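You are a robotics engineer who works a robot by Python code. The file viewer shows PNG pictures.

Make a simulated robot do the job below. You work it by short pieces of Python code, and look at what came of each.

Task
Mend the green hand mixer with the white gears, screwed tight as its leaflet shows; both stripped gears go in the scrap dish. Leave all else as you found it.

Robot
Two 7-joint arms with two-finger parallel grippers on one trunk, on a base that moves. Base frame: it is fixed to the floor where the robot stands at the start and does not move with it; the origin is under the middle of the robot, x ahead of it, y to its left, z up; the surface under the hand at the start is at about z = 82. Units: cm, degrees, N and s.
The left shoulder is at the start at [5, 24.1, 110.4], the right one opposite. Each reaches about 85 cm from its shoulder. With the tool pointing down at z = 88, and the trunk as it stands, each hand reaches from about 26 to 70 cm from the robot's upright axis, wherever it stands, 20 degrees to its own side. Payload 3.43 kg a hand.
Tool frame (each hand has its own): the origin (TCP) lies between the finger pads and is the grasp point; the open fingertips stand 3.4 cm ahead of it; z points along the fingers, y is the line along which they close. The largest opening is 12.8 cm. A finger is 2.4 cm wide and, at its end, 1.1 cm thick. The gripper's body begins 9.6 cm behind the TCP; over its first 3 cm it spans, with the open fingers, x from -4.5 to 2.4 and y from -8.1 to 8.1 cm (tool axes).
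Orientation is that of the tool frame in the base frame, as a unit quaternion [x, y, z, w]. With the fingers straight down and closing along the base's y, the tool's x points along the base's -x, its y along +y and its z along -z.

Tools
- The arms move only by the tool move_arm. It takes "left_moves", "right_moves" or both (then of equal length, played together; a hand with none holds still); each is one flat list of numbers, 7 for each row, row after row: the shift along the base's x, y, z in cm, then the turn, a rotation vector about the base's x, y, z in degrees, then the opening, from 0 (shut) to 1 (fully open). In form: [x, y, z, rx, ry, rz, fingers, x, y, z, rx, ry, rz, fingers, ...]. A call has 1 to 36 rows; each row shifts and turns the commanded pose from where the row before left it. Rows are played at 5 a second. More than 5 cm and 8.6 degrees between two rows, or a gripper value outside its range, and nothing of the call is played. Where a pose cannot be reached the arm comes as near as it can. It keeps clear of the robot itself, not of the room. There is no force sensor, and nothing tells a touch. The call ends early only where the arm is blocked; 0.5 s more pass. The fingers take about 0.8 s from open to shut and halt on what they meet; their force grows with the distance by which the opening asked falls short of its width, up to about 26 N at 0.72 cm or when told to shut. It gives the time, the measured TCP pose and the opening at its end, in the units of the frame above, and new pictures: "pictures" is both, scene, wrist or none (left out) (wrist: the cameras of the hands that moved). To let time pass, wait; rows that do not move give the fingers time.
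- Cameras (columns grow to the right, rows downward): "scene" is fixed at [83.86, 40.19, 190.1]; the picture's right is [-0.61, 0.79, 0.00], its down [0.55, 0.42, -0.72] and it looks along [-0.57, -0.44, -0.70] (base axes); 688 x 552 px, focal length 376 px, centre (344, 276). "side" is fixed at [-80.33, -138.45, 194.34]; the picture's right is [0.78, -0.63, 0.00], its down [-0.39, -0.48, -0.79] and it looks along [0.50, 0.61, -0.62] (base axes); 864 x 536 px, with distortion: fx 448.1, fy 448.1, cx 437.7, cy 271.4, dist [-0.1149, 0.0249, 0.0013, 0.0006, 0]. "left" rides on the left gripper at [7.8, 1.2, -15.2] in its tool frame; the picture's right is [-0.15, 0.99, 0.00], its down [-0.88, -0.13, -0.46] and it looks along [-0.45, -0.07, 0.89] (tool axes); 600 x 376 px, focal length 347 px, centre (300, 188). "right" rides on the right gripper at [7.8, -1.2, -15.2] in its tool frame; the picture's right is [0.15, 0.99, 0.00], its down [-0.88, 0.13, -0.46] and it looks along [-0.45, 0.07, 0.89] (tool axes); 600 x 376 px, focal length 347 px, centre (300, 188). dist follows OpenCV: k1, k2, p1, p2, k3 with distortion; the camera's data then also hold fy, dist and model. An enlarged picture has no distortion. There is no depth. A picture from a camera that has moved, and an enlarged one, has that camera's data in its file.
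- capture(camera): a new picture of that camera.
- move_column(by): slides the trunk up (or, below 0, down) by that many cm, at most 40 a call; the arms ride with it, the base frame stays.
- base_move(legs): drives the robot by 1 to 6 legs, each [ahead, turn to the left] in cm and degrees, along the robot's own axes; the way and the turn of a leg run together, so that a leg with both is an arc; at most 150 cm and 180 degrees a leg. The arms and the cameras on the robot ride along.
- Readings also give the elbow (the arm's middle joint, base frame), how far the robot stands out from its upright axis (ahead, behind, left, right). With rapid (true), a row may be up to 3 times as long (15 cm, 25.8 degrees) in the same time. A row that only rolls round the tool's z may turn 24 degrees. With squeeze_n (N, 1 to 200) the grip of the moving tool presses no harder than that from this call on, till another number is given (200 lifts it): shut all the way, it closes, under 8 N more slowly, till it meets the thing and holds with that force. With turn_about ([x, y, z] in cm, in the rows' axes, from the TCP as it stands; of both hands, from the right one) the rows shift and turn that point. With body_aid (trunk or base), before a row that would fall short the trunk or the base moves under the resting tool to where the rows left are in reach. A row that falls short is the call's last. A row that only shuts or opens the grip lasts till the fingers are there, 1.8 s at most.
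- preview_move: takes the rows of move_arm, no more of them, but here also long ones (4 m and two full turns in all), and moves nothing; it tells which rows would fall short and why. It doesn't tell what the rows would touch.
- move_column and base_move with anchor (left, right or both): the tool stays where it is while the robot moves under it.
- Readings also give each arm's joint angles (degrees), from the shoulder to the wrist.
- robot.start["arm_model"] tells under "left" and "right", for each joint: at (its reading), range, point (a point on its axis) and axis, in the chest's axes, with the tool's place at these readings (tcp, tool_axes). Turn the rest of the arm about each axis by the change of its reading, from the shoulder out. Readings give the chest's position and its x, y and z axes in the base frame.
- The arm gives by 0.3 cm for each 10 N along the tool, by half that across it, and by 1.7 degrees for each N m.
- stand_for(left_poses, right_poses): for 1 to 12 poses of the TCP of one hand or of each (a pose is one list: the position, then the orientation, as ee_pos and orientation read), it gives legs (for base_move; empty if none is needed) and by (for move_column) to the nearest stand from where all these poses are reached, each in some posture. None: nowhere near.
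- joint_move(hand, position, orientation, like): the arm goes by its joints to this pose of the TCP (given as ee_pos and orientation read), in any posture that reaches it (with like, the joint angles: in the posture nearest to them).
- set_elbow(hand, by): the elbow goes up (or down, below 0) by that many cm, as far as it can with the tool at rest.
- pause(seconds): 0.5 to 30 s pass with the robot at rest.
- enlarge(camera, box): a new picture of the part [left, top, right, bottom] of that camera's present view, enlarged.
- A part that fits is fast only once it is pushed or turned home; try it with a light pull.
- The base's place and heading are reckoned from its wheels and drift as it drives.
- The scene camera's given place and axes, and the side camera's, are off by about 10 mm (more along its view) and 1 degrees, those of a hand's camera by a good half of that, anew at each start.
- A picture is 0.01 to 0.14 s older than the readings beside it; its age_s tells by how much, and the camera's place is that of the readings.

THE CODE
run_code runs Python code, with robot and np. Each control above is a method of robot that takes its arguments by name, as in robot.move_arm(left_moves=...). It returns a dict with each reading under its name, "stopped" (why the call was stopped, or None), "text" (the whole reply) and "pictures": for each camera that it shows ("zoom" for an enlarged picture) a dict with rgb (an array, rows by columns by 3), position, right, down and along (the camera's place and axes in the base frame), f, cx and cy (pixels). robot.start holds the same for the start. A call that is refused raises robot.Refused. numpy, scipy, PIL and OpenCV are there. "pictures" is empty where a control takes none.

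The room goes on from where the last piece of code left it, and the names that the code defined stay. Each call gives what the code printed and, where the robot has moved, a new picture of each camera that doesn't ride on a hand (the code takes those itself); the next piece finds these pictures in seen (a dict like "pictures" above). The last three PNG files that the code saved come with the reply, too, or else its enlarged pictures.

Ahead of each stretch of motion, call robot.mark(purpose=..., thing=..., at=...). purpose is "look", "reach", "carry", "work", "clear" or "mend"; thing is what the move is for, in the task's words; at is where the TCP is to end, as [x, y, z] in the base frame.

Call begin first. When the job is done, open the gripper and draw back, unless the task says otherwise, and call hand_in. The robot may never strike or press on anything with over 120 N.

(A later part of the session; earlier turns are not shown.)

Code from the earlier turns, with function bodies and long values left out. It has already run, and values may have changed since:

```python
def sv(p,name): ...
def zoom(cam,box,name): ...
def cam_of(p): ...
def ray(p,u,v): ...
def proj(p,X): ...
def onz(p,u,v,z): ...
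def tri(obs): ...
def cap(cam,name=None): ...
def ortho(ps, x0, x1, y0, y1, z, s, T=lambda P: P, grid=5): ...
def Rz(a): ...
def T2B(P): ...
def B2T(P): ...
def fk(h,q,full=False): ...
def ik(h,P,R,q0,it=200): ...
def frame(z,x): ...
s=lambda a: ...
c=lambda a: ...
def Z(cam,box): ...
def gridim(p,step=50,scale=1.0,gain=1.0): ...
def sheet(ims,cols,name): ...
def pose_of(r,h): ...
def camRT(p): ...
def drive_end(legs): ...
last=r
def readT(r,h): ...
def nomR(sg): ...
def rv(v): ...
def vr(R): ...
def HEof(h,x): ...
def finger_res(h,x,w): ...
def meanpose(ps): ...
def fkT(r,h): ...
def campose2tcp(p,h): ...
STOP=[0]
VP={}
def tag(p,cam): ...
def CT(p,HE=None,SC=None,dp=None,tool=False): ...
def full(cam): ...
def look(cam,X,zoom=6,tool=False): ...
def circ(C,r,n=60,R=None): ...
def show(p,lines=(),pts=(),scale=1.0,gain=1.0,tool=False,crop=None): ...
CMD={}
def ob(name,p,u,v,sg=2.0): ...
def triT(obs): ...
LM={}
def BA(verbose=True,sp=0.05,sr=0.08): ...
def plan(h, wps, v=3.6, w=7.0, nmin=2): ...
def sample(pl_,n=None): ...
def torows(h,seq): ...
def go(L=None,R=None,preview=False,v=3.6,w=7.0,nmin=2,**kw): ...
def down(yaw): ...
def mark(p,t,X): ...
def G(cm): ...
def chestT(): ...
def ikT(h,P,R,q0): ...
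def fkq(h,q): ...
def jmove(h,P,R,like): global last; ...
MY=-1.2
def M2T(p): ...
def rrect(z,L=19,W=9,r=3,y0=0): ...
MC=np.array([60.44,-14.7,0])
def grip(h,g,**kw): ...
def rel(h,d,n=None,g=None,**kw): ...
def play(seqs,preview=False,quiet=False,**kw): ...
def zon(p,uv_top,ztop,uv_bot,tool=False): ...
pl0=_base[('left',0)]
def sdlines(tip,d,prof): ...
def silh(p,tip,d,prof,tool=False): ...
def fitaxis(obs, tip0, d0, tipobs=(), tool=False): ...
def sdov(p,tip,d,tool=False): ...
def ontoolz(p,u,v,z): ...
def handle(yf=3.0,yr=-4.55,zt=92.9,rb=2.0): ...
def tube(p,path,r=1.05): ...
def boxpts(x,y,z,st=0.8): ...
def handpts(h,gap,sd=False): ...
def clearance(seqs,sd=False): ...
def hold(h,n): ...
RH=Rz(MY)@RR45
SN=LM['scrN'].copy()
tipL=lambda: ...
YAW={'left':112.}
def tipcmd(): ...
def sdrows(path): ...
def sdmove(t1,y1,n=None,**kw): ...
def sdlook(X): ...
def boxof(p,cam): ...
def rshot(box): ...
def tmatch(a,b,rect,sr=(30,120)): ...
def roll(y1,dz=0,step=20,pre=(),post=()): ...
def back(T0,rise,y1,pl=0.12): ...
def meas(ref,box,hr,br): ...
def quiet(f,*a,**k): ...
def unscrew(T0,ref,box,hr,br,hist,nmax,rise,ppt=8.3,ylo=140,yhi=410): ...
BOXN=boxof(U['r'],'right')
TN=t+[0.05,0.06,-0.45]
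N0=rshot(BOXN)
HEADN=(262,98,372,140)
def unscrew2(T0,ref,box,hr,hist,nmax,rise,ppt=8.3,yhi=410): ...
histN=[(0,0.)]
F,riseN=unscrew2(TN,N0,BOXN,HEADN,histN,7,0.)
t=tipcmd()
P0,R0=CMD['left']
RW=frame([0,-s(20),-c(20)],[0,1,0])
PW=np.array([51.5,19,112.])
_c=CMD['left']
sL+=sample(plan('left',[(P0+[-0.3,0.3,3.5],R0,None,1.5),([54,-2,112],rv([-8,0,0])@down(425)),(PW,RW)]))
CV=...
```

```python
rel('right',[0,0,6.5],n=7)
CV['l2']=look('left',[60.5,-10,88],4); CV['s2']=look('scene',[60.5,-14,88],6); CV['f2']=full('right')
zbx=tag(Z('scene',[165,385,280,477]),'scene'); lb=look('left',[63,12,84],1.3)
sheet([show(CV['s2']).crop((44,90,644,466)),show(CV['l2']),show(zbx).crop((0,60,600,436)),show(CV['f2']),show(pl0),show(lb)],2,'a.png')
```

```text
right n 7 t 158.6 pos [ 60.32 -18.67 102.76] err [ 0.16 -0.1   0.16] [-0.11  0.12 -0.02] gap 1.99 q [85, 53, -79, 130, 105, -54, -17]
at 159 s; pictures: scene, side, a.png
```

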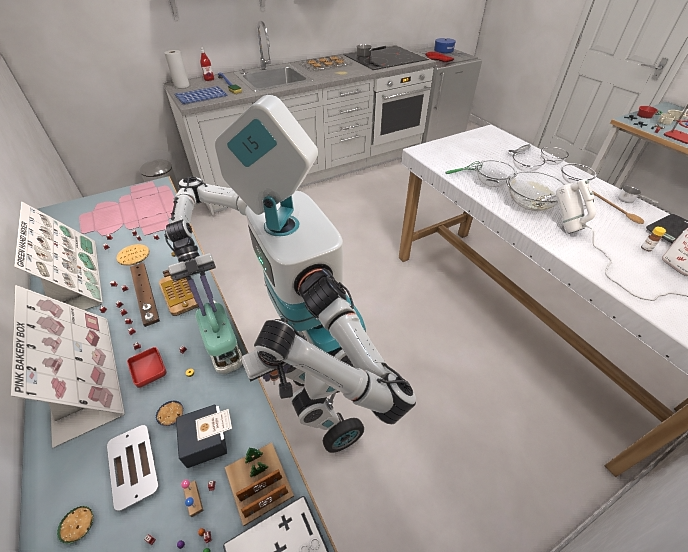

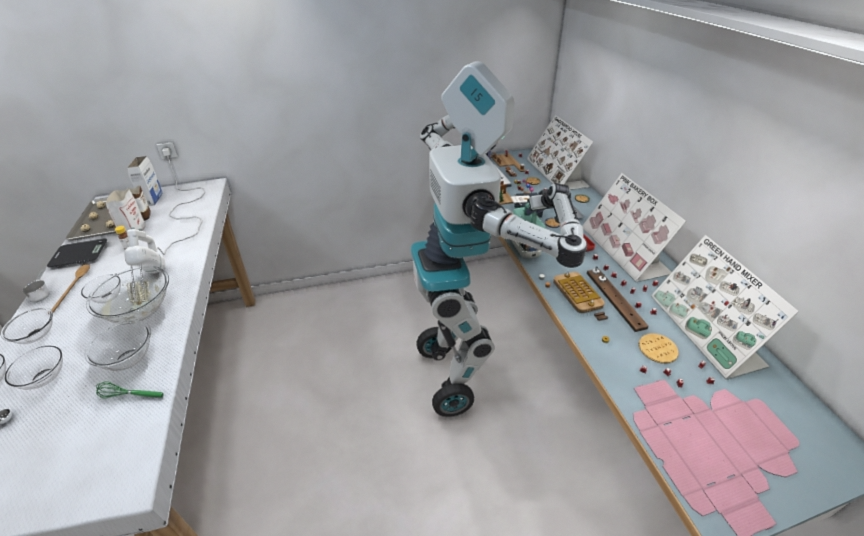

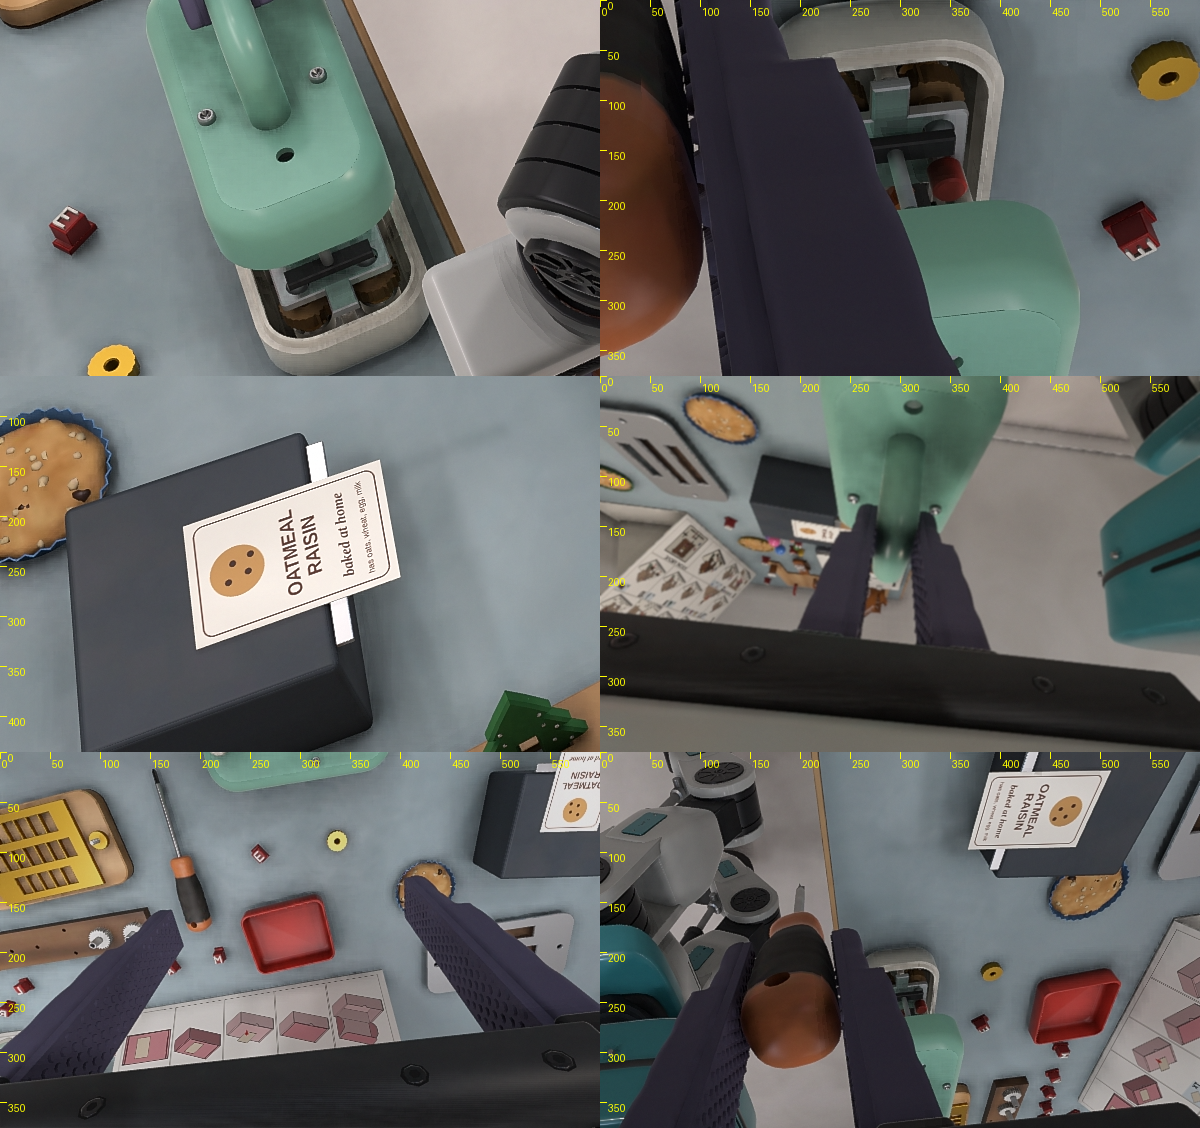

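```python
print('card',triT([(zbx,380,144),(lb,368,97)]),triT([(zbx,400,261),(lb,385,20)]))
print('box',onz(CT(zbx),373,408,82))
print('edge',onz(CT(lb),217,20,82),onz(CT(lb),230,150,82))
# cover rim height: front rim in scene and left cameras
dz=7.7
def rr(z,L,W,r): return rrect(z,L,W,r)
ims=[]
for p,cr in ((CV['s2'],(44,90,644,466)),(CV['l2'],(0,0,600,376)),(CV['s0'],(44,176,644,552)),(CV['l0'],(0,0,600,376))):
    up=dz if p in (CV['s2'],) or p is CV['l2'] else 0
    ims.append(show(p,[rr(85.5+up,19.2,9.2,3.1),rr(89.07+up,16.8,6.8,1.9),rr(82,18.6,8.6,2.8)]).crop(cr))
sheet(ims,2,'a.png')
```

```text
card (array([65.12, 10.43, 89.19]), [0.06301947683372157, 0.06301947683372323]) (array([65.96, 16.07, 88.54]), [0.1567227427201498, 0.15672274272014625])
box [69.51 18.57 82.  ]
edge [53.73 15.76 82.  ] [53.4   2.28 82.  ]
Traceback (most recent call last):
  File "code52", line 9, in <module>
    up=dz if p in (CV['s2'],) or p is CV['l2'] else 0
             ^^^^^^^^^^^^^^^^
ValueError: The truth value of an array with more than one element is ambiguous. Use a.any() or a.all()
at 159 s; pictures: none, as the robot has not moved
```

```python
ims=[]
for p,cr,up in ((CV['s2'],(44,90,644,466),7.75),(CV['l2'],(0,0,600,376),7.75),(CV['s0'],(44,176,644,552),0),(CV['l0'],(0,0,600,376),0)):
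    ims.append(show(p,[rr(85.5+up,19.2,9.2,3.1),rr(89.07+up,16.8,6.8,1.9),rr(82,18.6,8.6,2.8)]).crop(cr))
sheet(ims,2,'a.png')
```

```text
at 159 s; pictures: a.png
```

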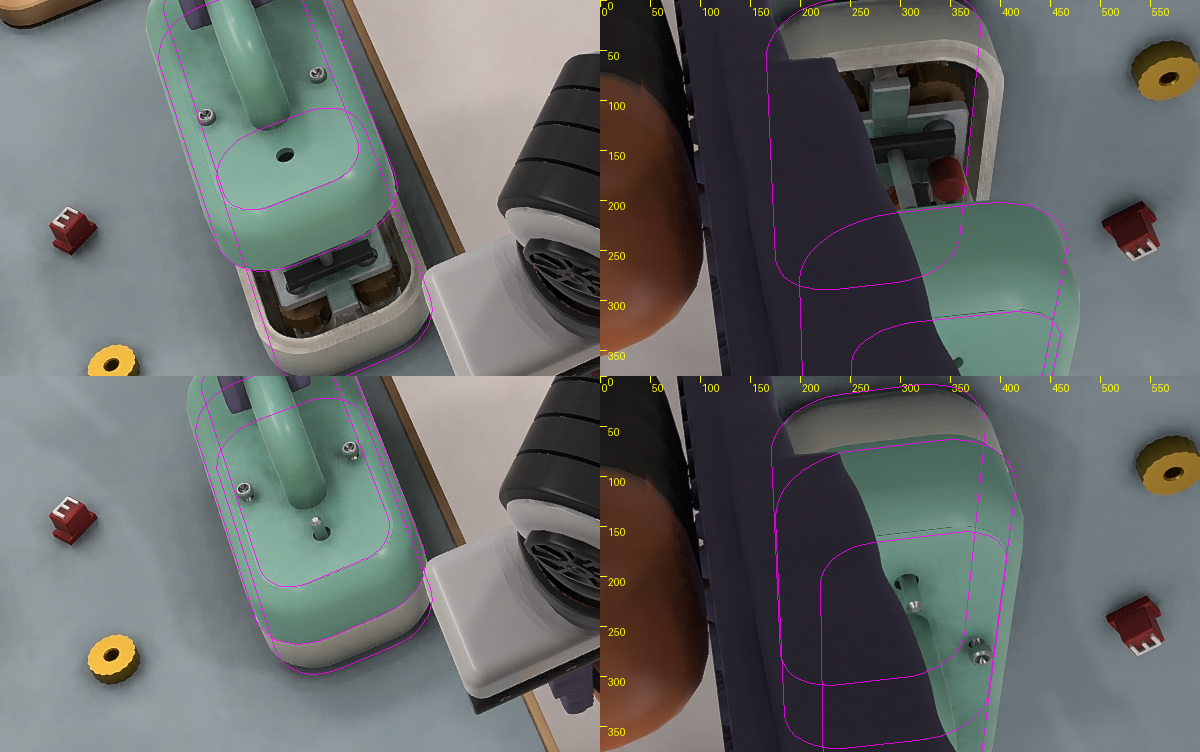

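```python
P0,R0=CV['pose']; PC=P0+[-1.1,24.2,-3.55]
mark('carry','cover',PC)
w=[(P0+[-0.6,12,7.8],),(PC+[0,-1.5,8.5],),(PC+[0,0,3],None,None,2.2),(PC+[0,0,0.5],None,None,1.2)]
go(R=w,v=3)
CV['s3']=look('scene',[59.3,9.5,84],4); CV['l3']=look('left',[59.3,9.5,84],1.3)
MC0=MC.copy(); MC=MC0+[-1.1,24.2,0]; ls=[rr(82.5,19.2,9.2,3.1),rr(86.07,16.8,6.8,1.9)]; MC=MC0
sheet([show(CV['s3'],ls).crop((44,90,644,466)),show(CV['l3'],ls)],2,'a.png')
```

```text
right n 13 t 161.4 pos [59.1   5.61 91.95] err [ 0.04 -0.02  0.1 ] [-0.02  0.06 -0.05] gap 1.99 q [82, 5, -97, 105, 69, -41, 16]
at 161 s; pictures: scene, side, a.png
```

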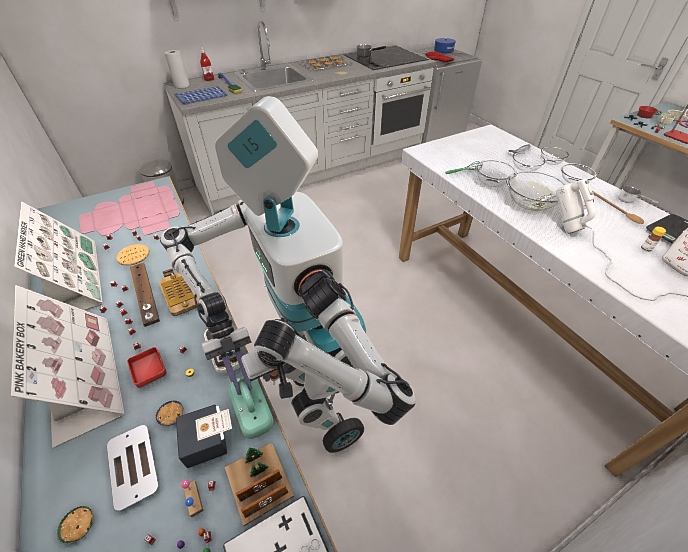

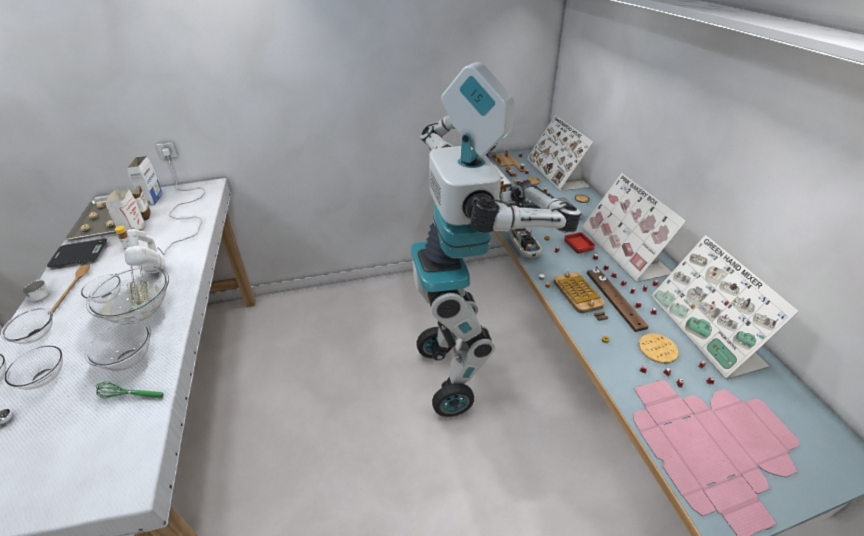

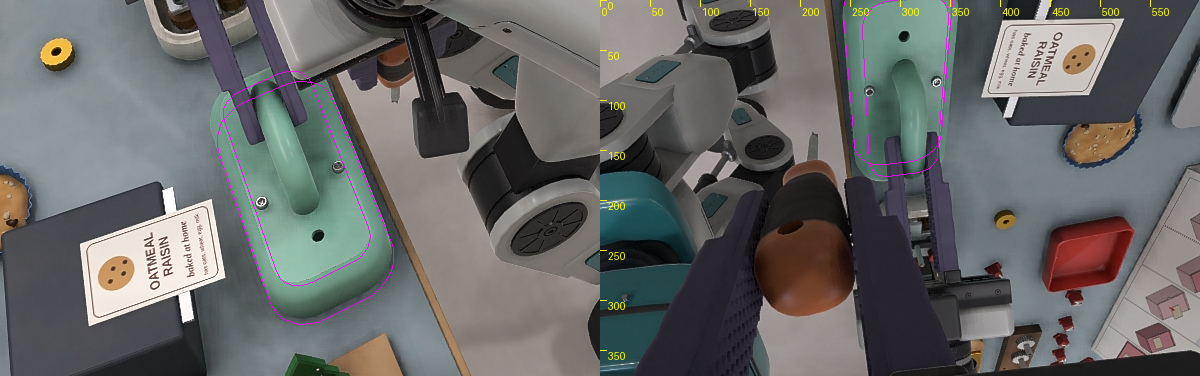

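```python
rel('right',[0,0,-0.55],n=2)
CV['park']=CMD['right']; CV['rp0']=look('right',[0,0,6],2,tool=True)
mark('clear','cover',PC-RH[:,2]*5)
grip('right',G(4.4),quiet=True)
CV['rp1']=look('right',[0,0,6],2,tool=True)
mark('reach','ejector',[60.5,-9,91.7])
DM=down(-90+MY)
go(R=[(PC-RH[:,2]*4.5,None,None,2.2),([60.5,-8,98],DM,G(4.4))])
I={'f':full('right'),'r':look('right',[60.5,-10.3,87],2.5),'s':look('scene',[60.5,-12,86],6),'s2':look('scene',[60.5,-9.5,86],11)}
sheet([show(CV['rp0']),show(CV['rp1']),show(I['f']),show(I['s']).crop((44,90,644,466))],2,'a.png')
show(I['r'],scale=2,gain=1.2).save('b.png')
```

```text
right n 2 t 162.2 pos [59.18  5.53 91.47] err [ 0.12 -0.1   0.17] [ 0.09  0.04 -0.16] gap 1.99 q [81, 5, -97, 105, 68, -41, 16]
right n 13 t 165.9 pos [60.69 -8.   98.11] err [0.19 0.   0.11] [-0.03  0.16 -0.02] gap 4.4 q [106, 0, -95, 97, 105, -83, 5]
at 166 s; pictures: scene, side, a.png, b.png
```

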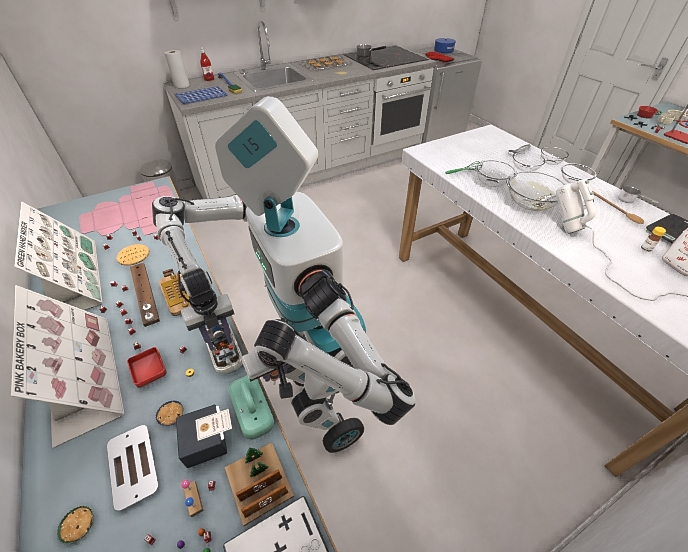

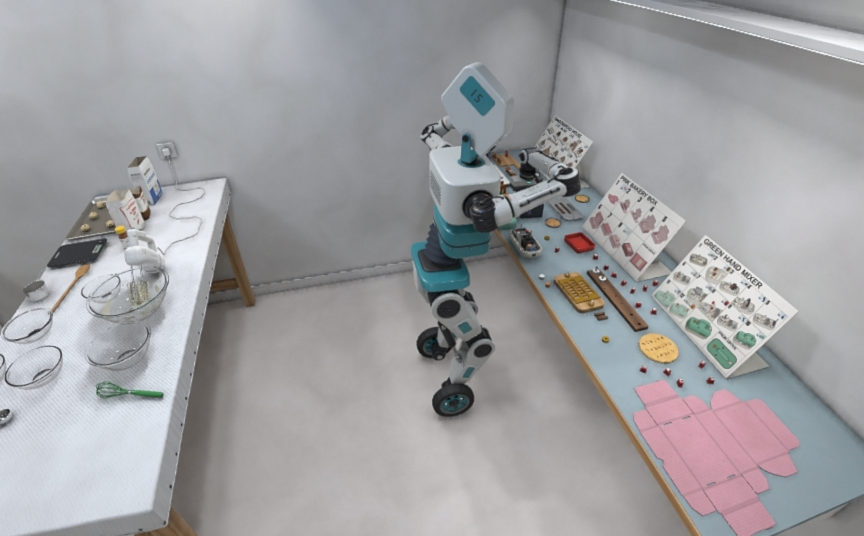

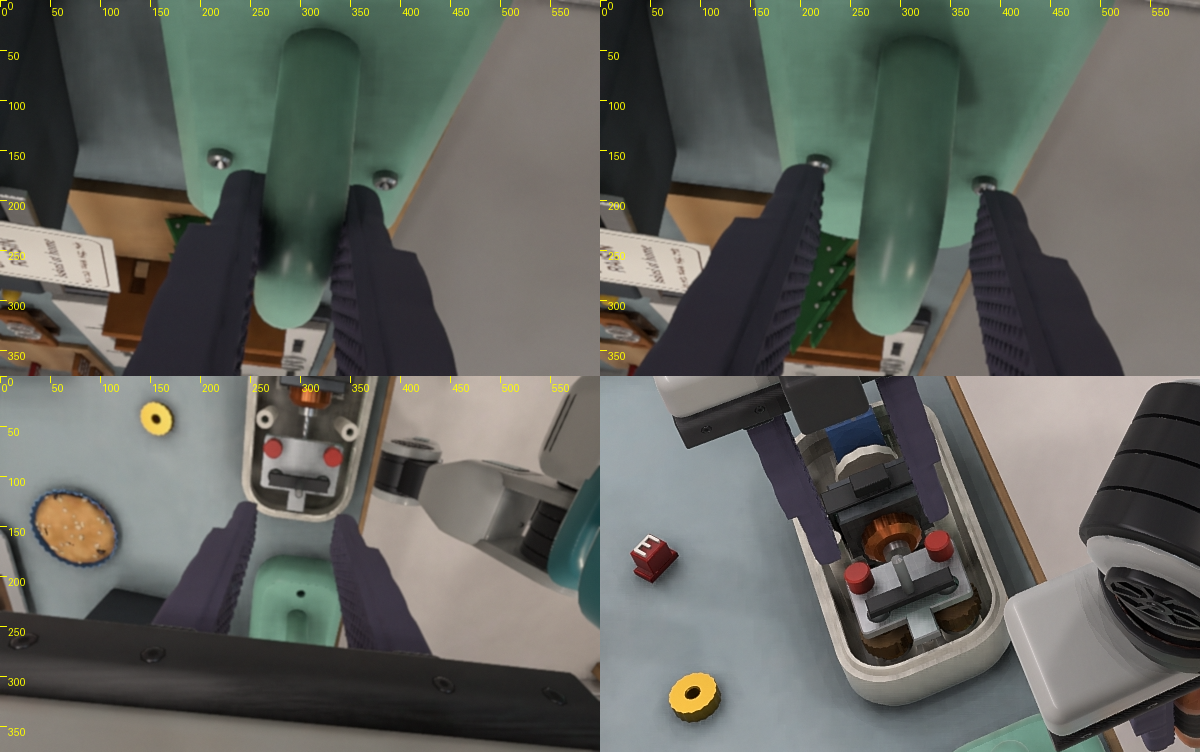

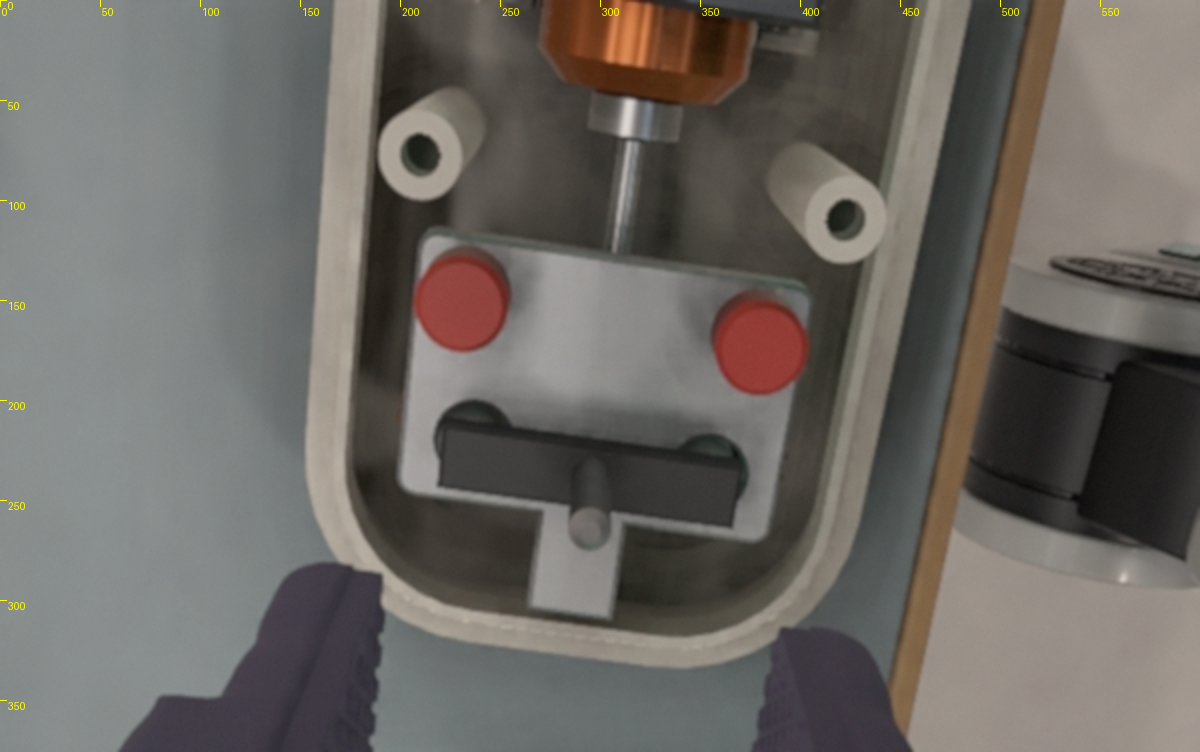

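```python
I['l']=look('left',[61,-10,87],7); I['side']=look('side',[60.5,-11,86],12)
sheet([show(I['s2'],gain=1.3).crop((44,60,644,436)),show(I['l'],gain=1.3),show(I['side'],gain=1.3).crop((132,80,732,456))],2,'a.png')
```

```text
at 166 s; pictures: a.png
```

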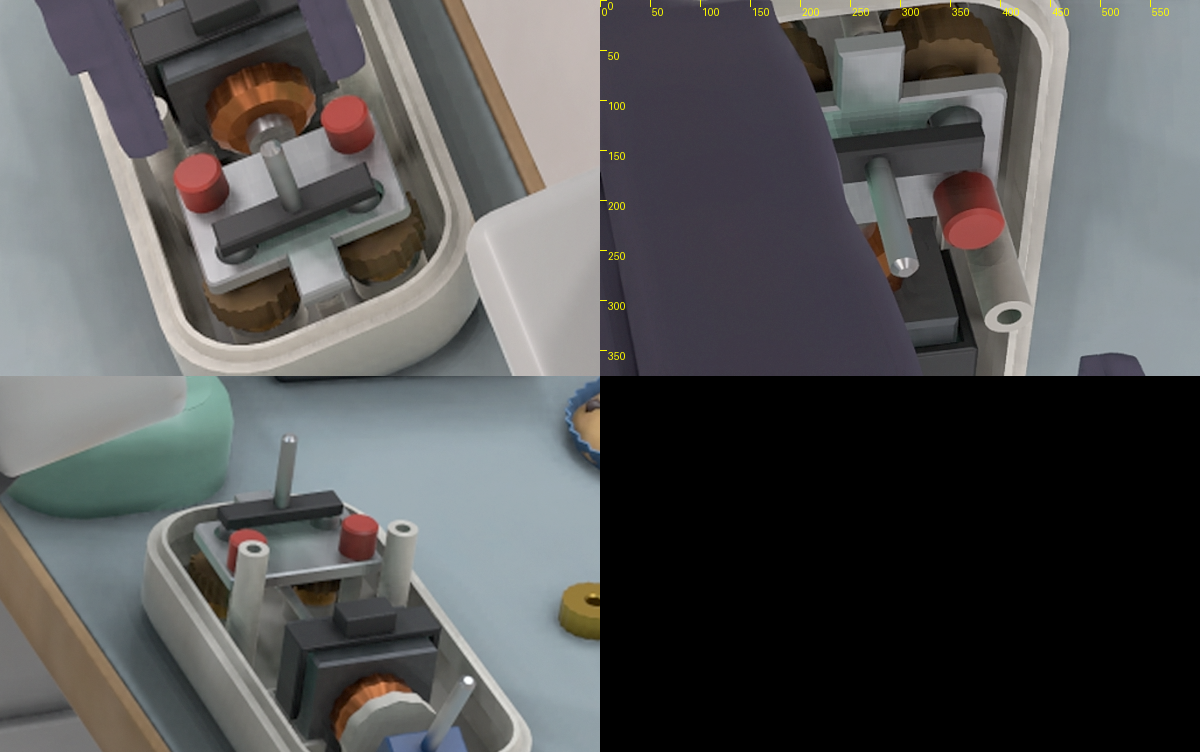

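```python
r_,s_,l_,d_=I['r'],I['s2'],I['l'],I['side']
FE=dict(capF=[(r_,230.5,152),(s_,243,232),(l_,373,227),(d_,492,229)],capN=[(r_,380.5,174.5),(s_,389,174)],
 postF=[(r_,210.5,77),(l_,409,317),(d_,535,232)],postN=[(r_,422.5,109),(d_,385,253)],
 stem=[(r_,295,263.5),(s_,317,208),(l_,305,264),(d_,421,142)],
 barFf=[(r_,220,242.5),(s_,263,305),(l_,383,139)],barNf=[(r_,366.5,263.5),(s_,416,242)],
 plFf=[(r_,198.5,245),(s_,258,352),(l_,406,87)],tabF=[(r_,265,302),(s_,349,357),(l_,304,48)],tabN=[(r_,306,309),(s_,393,339),(l_,240,54)])
def T2M(X): return (np.array(X)-MC)@Rz(MY)
FX={}
for k,o in FE.items():
    X,e=triT(o); FX[k]=X; print(k,X,T2M(X),np.round(e,2))
for k,(u,v,z) in dict(barFr=(222.5,215,87.5),barNr=(370,234,87.5),plFr=(211,116,86.5),plNr=(405,146,86.5),plNf=(384,271,86.5)).items(): print(k,T2M(onz(CT(r_),u,v,z)))
```

```text
capF [ 62.64 -11.17  87.54] [ 2.13  3.57 87.54] [0.01 0.07 0.14 0.1 ]
capN [ 58.28 -11.08  87.65] [-2.24  3.57 87.65] [0.03 0.03]
postF [ 63.29 -13.17  88.55] [ 2.82  1.58 88.55] [0.02 0.1  0.12]
postN [ 57.54 -13.1   88.63] [-2.93  1.54 88.63] [0.03 0.03]
stem [60.51 -8.86 90.22] [-0.05  5.84 90.22] [0.03 0.05 0.11 0.08]
barFf [62.76 -8.51 87.35] [ 2.19  6.24 87.35] [0.04 0.14 0.11]
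barNf [58.28 -8.41 87.59] [-2.29  6.24 87.59] [0.05 0.05]
plFf [63.44 -8.02 86.23] [ 2.86  6.74 86.23] [0.03 0.02 0.04]
tabF [61.18 -6.43 86.3 ] [ 0.56  8.28 86.3 ] [0.01 0.06 0.05]
tabN [59.84 -6.36 86.31] [-0.77  8.32 86.31] [0.03 0.09 0.07]
barFr [ 2.16  5.41 87.5 ]
barNr [-2.29  5.35 87.5 ]
plFr [ 2.84  2.81 86.5 ]
plNr [-2.98  2.84 86.5 ]
plNf [-3.07  6.68 86.5 ]
at 166 s; pictures: none, as the robot has not moved
```

```python
MC=MC+[-0.05,0,0]
ERR=np.array([0.13,0,0.05])   # right arm: reached minus commanded near the gears
PE=M2T([0,5.83,91.4])
go(R=[(PE-ERR+[0,0,3],DM,G(2.2),2),(PE-ERR,None,None,1.2)])
def tl(z=2.9,zoom=4,x=0): return look('right',[x,0,z],zoom,tool=True)
def toolcirc(x,y,z,r): return circ([x,y,z],r)
EJ={'r':tl(3.2,3)}
show(EJ['r'],[toolcirc(0,0,1.15,.15),toolcirc(0,0,3.95,.3)],tool=True,scale=2,gain=1.3).save('a.png')
```

```text
right n 5 t 167.1 pos [60.42 -8.9  91.51] err [ 0.04 -0.03  0.16] [-0.19  0.13 -0.02] gap 2.2 q [100, 0, -101, 100, 98, -78, 7]
at 167 s; pictures: scene, side, a.png
```

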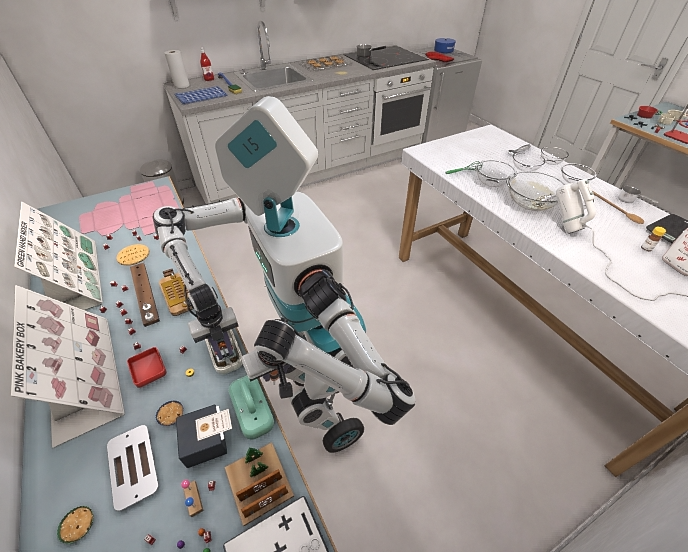

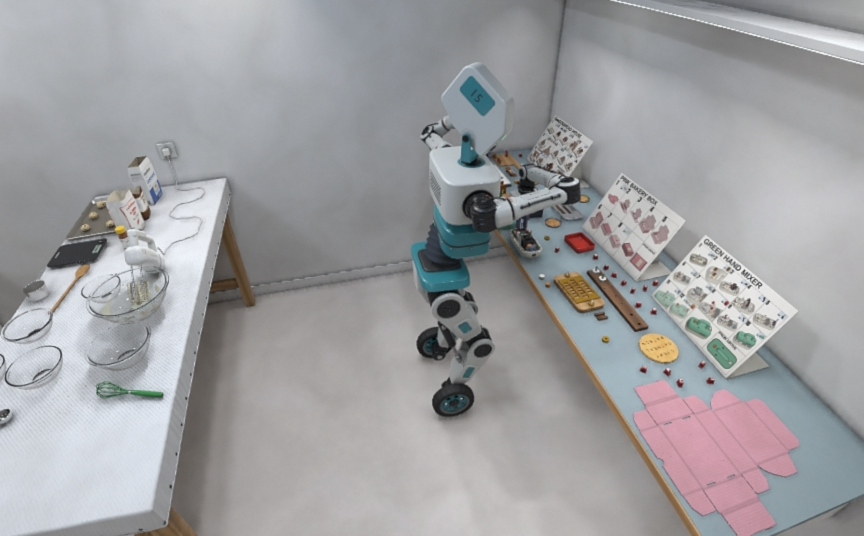

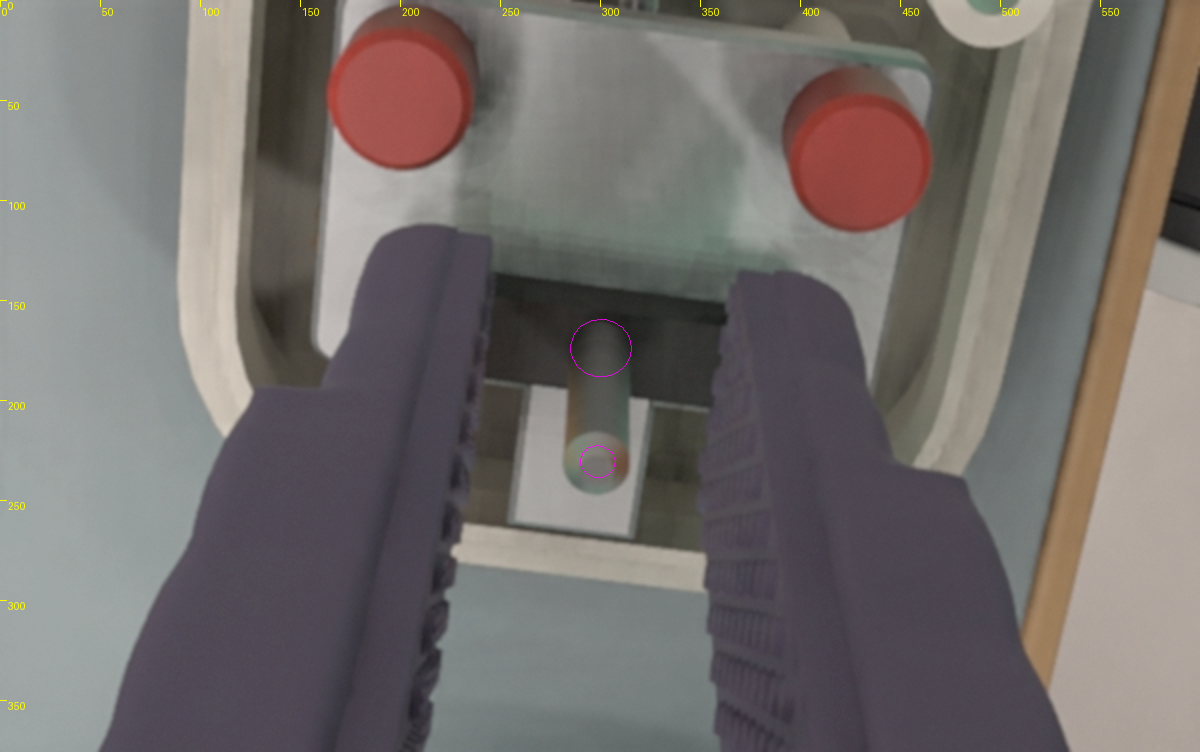

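```python
grip('right',0)
EJ['pose']=CMD['right']; EJ['r0']=tl(3.2,3); EJ['BOX']=boxof(EJ['r0'],'right')
BOXS=boxof(I['s2'],'scene'); BOXL=boxof(I['l'],'left'); BOXD=None
def sshot(): return tag(Z('scene',BOXS),'scene')
EJ['s0']=sshot(); EJ['d0']=look('side',[60.5,-10,87.5],14)
mark('carry','ejector',[80,-50.7,88])
rel('right',[0,0,2.6],n=7)
EJ['r1']=rshot(EJ['BOX']); EJ['s1']=sshot(); EJ['d1']=look('side',[60.5,-10,87.5],14); EJ['l1']=look('left',[61,-9.5,88],7)
print('mixer shift in scene px',tmatch(EJ['s0'],EJ['s1'],(200,370,520,440),(20,20)))
sheet([show(EJ['r0'],gain=1.3),show(EJ['r1'],gain=1.3),show(EJ['s1'],gain=1.3).crop((44,60,644,436)),show(EJ['l1'],gain=1.3),show(EJ['d0'],gain=1.3).crop((132,80,732,456)),show(EJ['d1'],gain=1.3).crop((132,80,732,456))],2,'a.png')
```

```text
right n 1 t 168.1 pos [60.63 -8.78 91.51] err [0.25 0.09 0.16] [-0.19  0.13 -0.02] gap 0.43 q [100, 0, -101, 99, 98, -78, 7]
right n 7 t 169.8 pos [60.48 -8.83 94.05] err [0.09 0.05 0.1 ] [-0.19  0.13 -0.02] gap 0.43 q [103, 0, -99, 100, 101, -80, 7]
mixer shift in scene px [ 0.02 -0.1   1.  ]
at 170 s; pictures: scene, side, a.png
```

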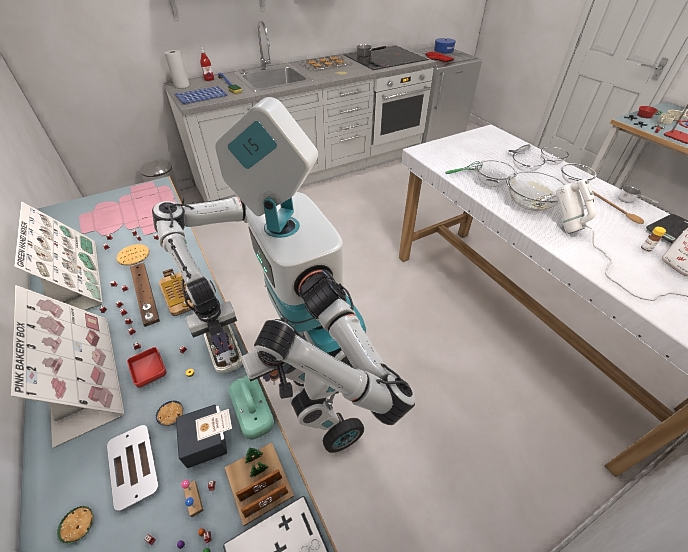

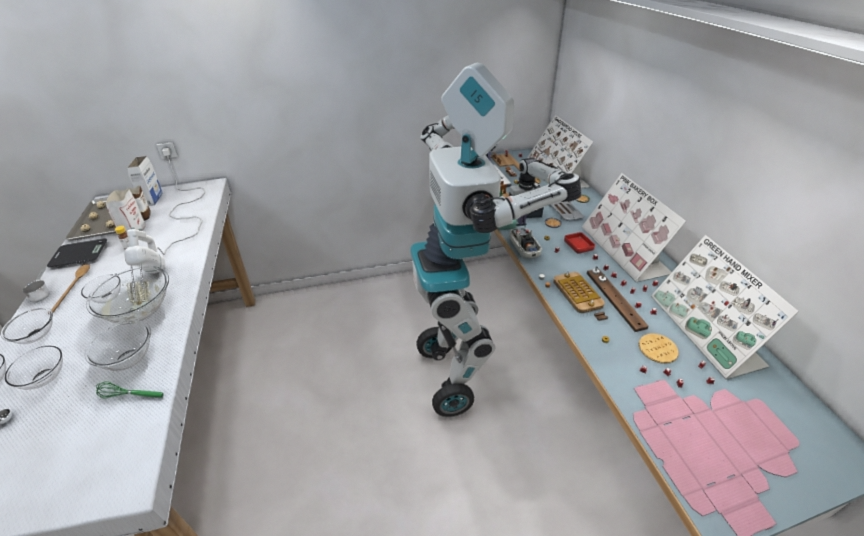

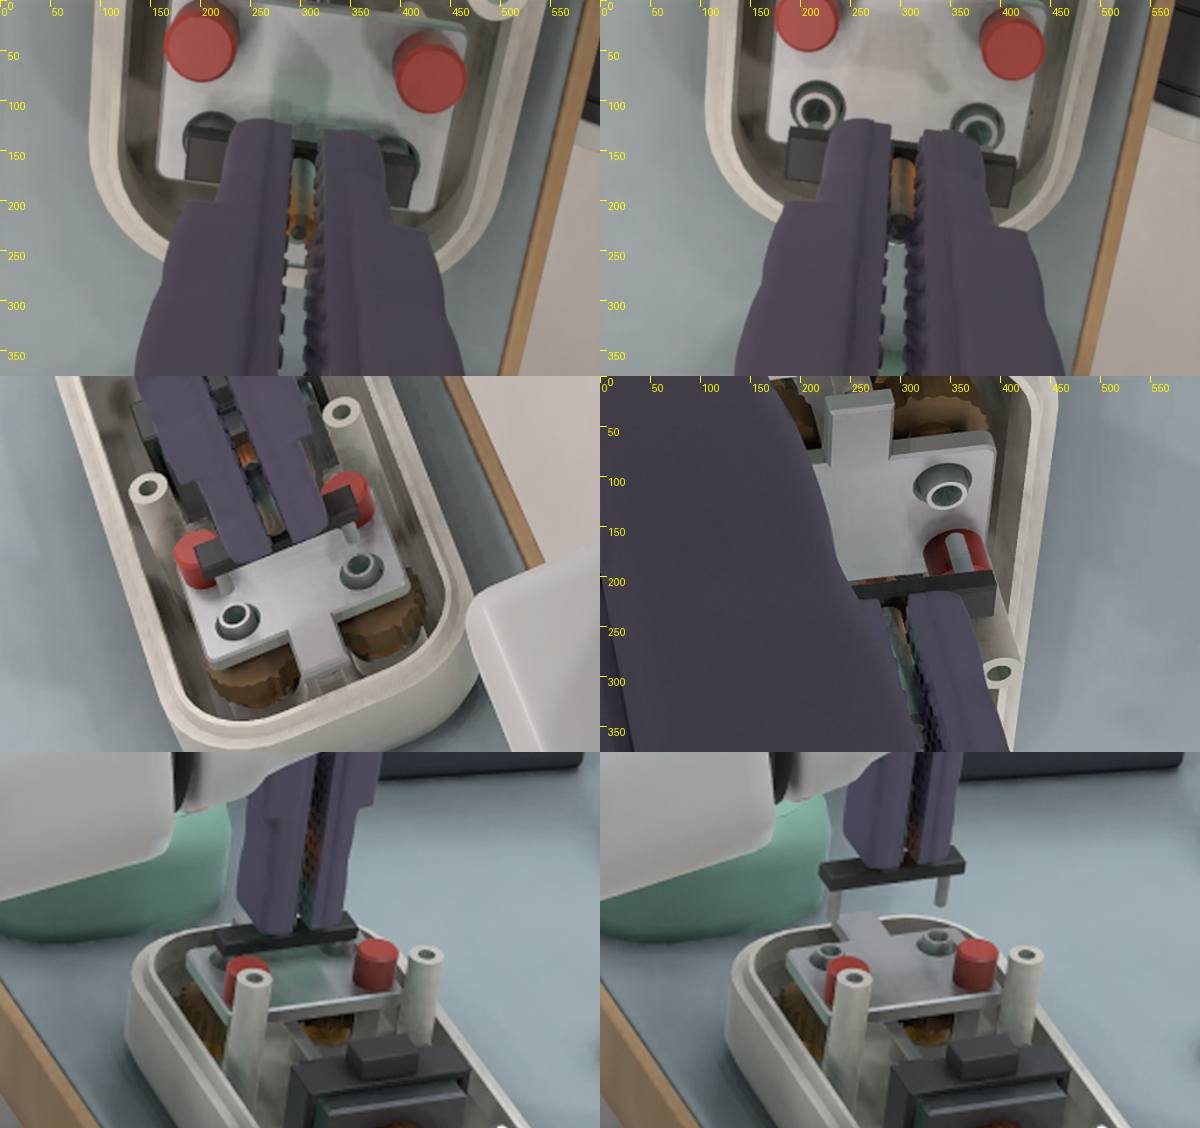

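```python
gF,e=triT([(EJ['r1'],215,110),(EJ['s1'],280,298),(EJ['l1'],346,119)]); print('gF',gF,T2M(gF),e)
gN,e=triT([(EJ['r1'],380,132),(EJ['s1'],406,252)]); print('gN',gN,T2M(gN),e)
Pv,Rv=VP[('right',STOP[0])]
for o in ([(EJ['l1'],355,160),(EJ['s1'],270,275),(EJ['d1'],474,232)],[(EJ['s1'],396,224),(EJ['d1'],367,248)]):
    X,e=triT(o); print('pin',X,Rv.T@(X-Pv),e)
for uv in ((189,138),(185,178),(417,165),(412,208)): print(ontoolz(EJ['r1'],*uv,4.02))
hm=(LM['hA']+LM['hB'])/2; print(hm,LM['hB']-LM['hA'])
DH=down(-90)
PEh=np.array([hm[0],hm[1],83.52+5.65+0.6])
go(R=[([61.5,-11,97],None,None,2.5),([72,-34,97],DH),(PEh+[0,0.6,3],),(PEh,None,None,1.5)])
EJ['h']=tl(4.2,3); EJ['hs']=look('scene',hm+[0,0,1],12); EJ['hd']=look('side',hm+[0,0,1],14)
sheet([show(EJ['h'],pts=[LM['hA'],LM['hB']],gain=1.3),show(EJ['hs'],pts=[LM['hA'],LM['hB']],gain=1.3).crop((44,90,644,466)),show(EJ['hd'],gain=1.3).crop((132,80,732,456))],2,'a.png')
```

```text
gF [62.35 -9.   86.73] [ 1.84  5.74 86.73] [0.07674494664494358, 0.08667713734146035, 0.11208525082371343]
gN [58.66 -8.89 86.71] [-1.86  5.78 86.71] [0.01903767009426341, 0.019037670094268457]
pin [62.32 -8.98 87.99] [ 0.01 -1.88  6.07] [0.16528153006981008, 0.08078452655164925, 0.09247522513008634]
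pin [58.69 -8.98 88.03] [0.08 1.75 6.04] [0.026471783618164848, 0.026471783618163828]
[ 0.42 -2.26  4.02]
[-0.42 -2.26  4.02]
[0.48 2.26 4.02]
[-0.43  2.33  4.02]
[ 80.01 -50.75  83.52] [ 3.67  0.01 -0.  ]
right n 17 t 173.6 pos [ 80.09 -50.91  89.91] err [ 0.08 -0.17  0.14] [-0.19  0.12  0.02] gap 0.43 q [94, 48, -103, 76, 95, -82, -65]
at 174 s; pictures: scene, side, a.png
```

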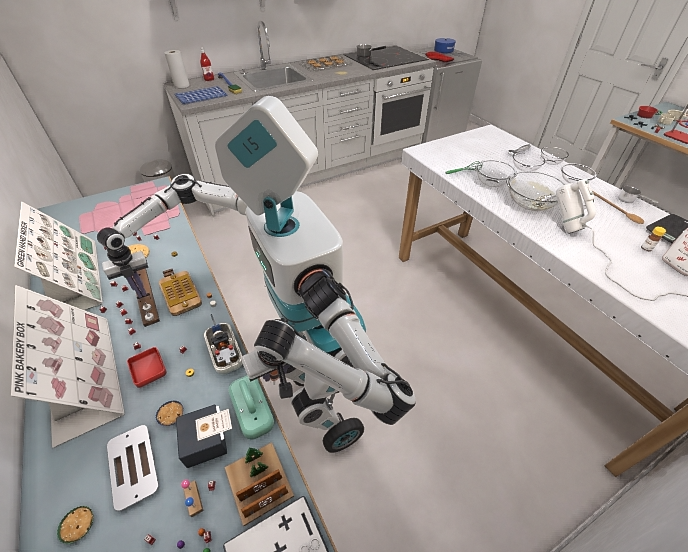

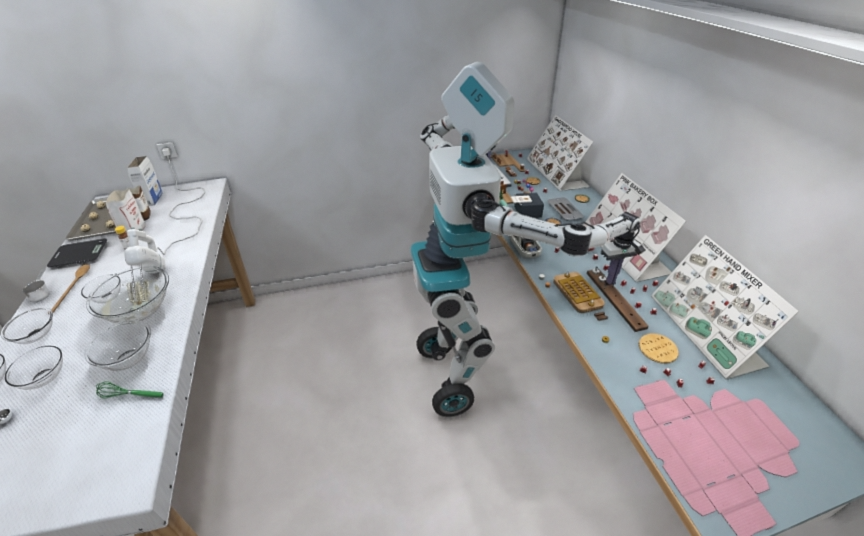

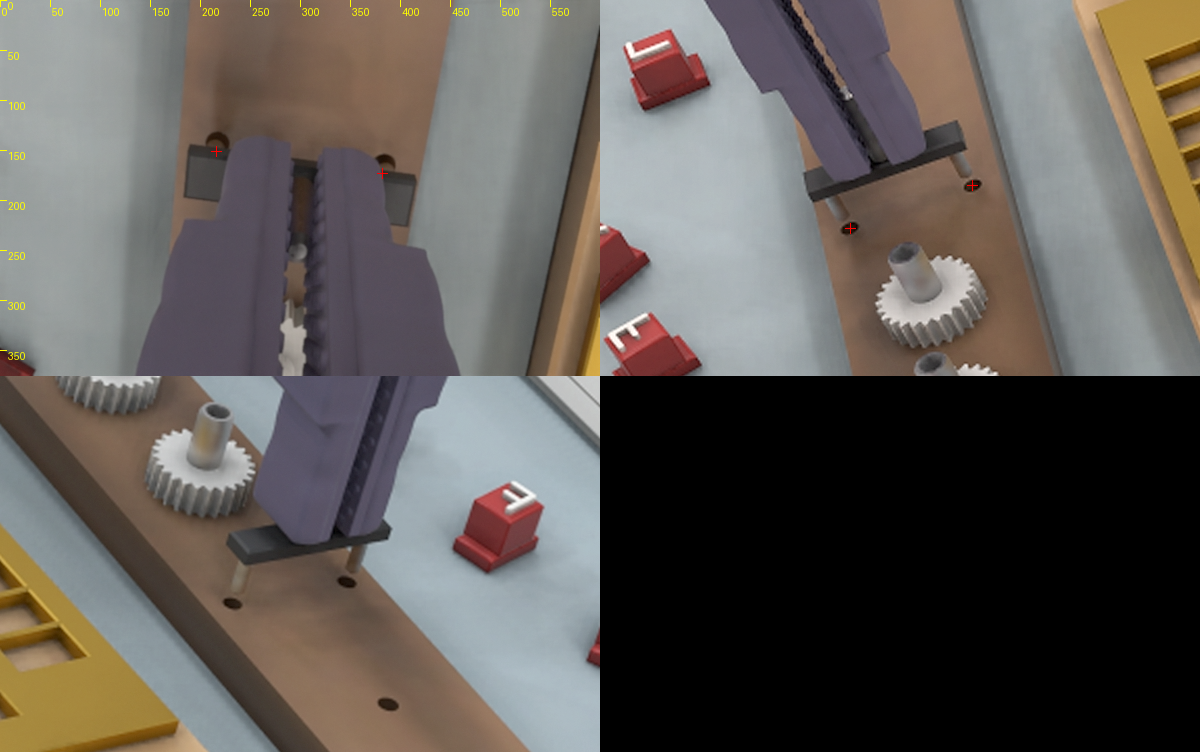

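```python
Pv,Rv=VP[('right',STOP[0])]; zt=Pv[2]-83.52
print(zt,ontoolz(EJ['h'],217.5,142.5,zt),ontoolz(EJ['h'],385,165,zt))
hs,hd=EJ['hs'],EJ['hd']
for pin,hole in (([(hs,244+44,216+90),(hd,354+132,194+80)],[(hs,250+44,228.5+90),(hd,346.5+132,205.5+80)]),([(hs,367+44,172+90),(hd,238+132,215+80)],[(hs,372+44,185.5+90),(hd,232.5+132,227.5+80)])):
    a,e1=triT(pin); b,e2=triT(hole); print(b-a,np.round(e1,2),np.round(e2,2))
p=look('right',[80.0,-50.75,83.6],6)
show(p,[circ(Pv+Rv@[0.01,sy*1.84,6.05],.2) for sy in(-1,1)],gain=1.5,scale=2).save('a.png')
```

```text
6.355988053680022 [-0.   -1.83  6.36] [-0.    1.86  6.36]
[-0.01  0.1  -0.5 ] [0.04 0.04] [0.02 0.02]
[ 0.03  0.09 -0.54] [0.02 0.02] [0.01 0.01]
at 174 s; pictures: a.png
```

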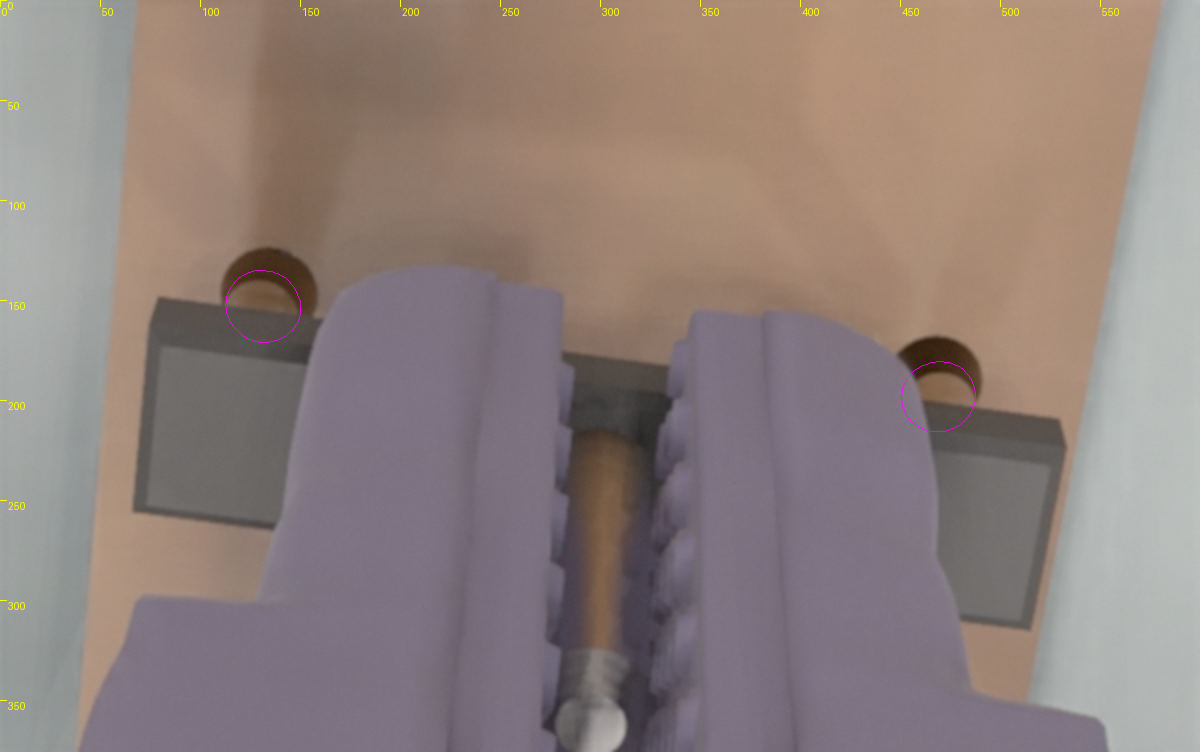

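```python
BOXH=boxof(hs,'scene'); BOXHD=None
rel('right',[0,0.03,-0.4],n=2,quiet=True); rel('right',[0,0,-1.2],n=4)
EJ['h2']=rshot(EJ['BOX']); EJ['hs2']=tag(Z('scene',BOXH),'scene'); EJ['hd2']=look('side',hm+[0,0,1],14)
print(tmatch(EJ['r1'],EJ['h2'],(180,160,225,190),(15,15)))
sheet([show(EJ['h2'],gain=1.3),show(EJ['hs2'],gain=1.3).crop((44,90,644,466)),show(EJ['hd2'],gain=1.3).crop((132,80,732,456))],2,'a.png')
```

```text
right n 4 t 175.6 pos [ 80.15 -50.7   89.39] err [0.14 0.01 1.22] [-0.16 -0.03  0.02] gap 0.49 q [93, 48, -103, 75, 95, -80, -65]
[ 2.25 -0.74  0.69]
at 176 s; pictures: scene, side, a.png
```

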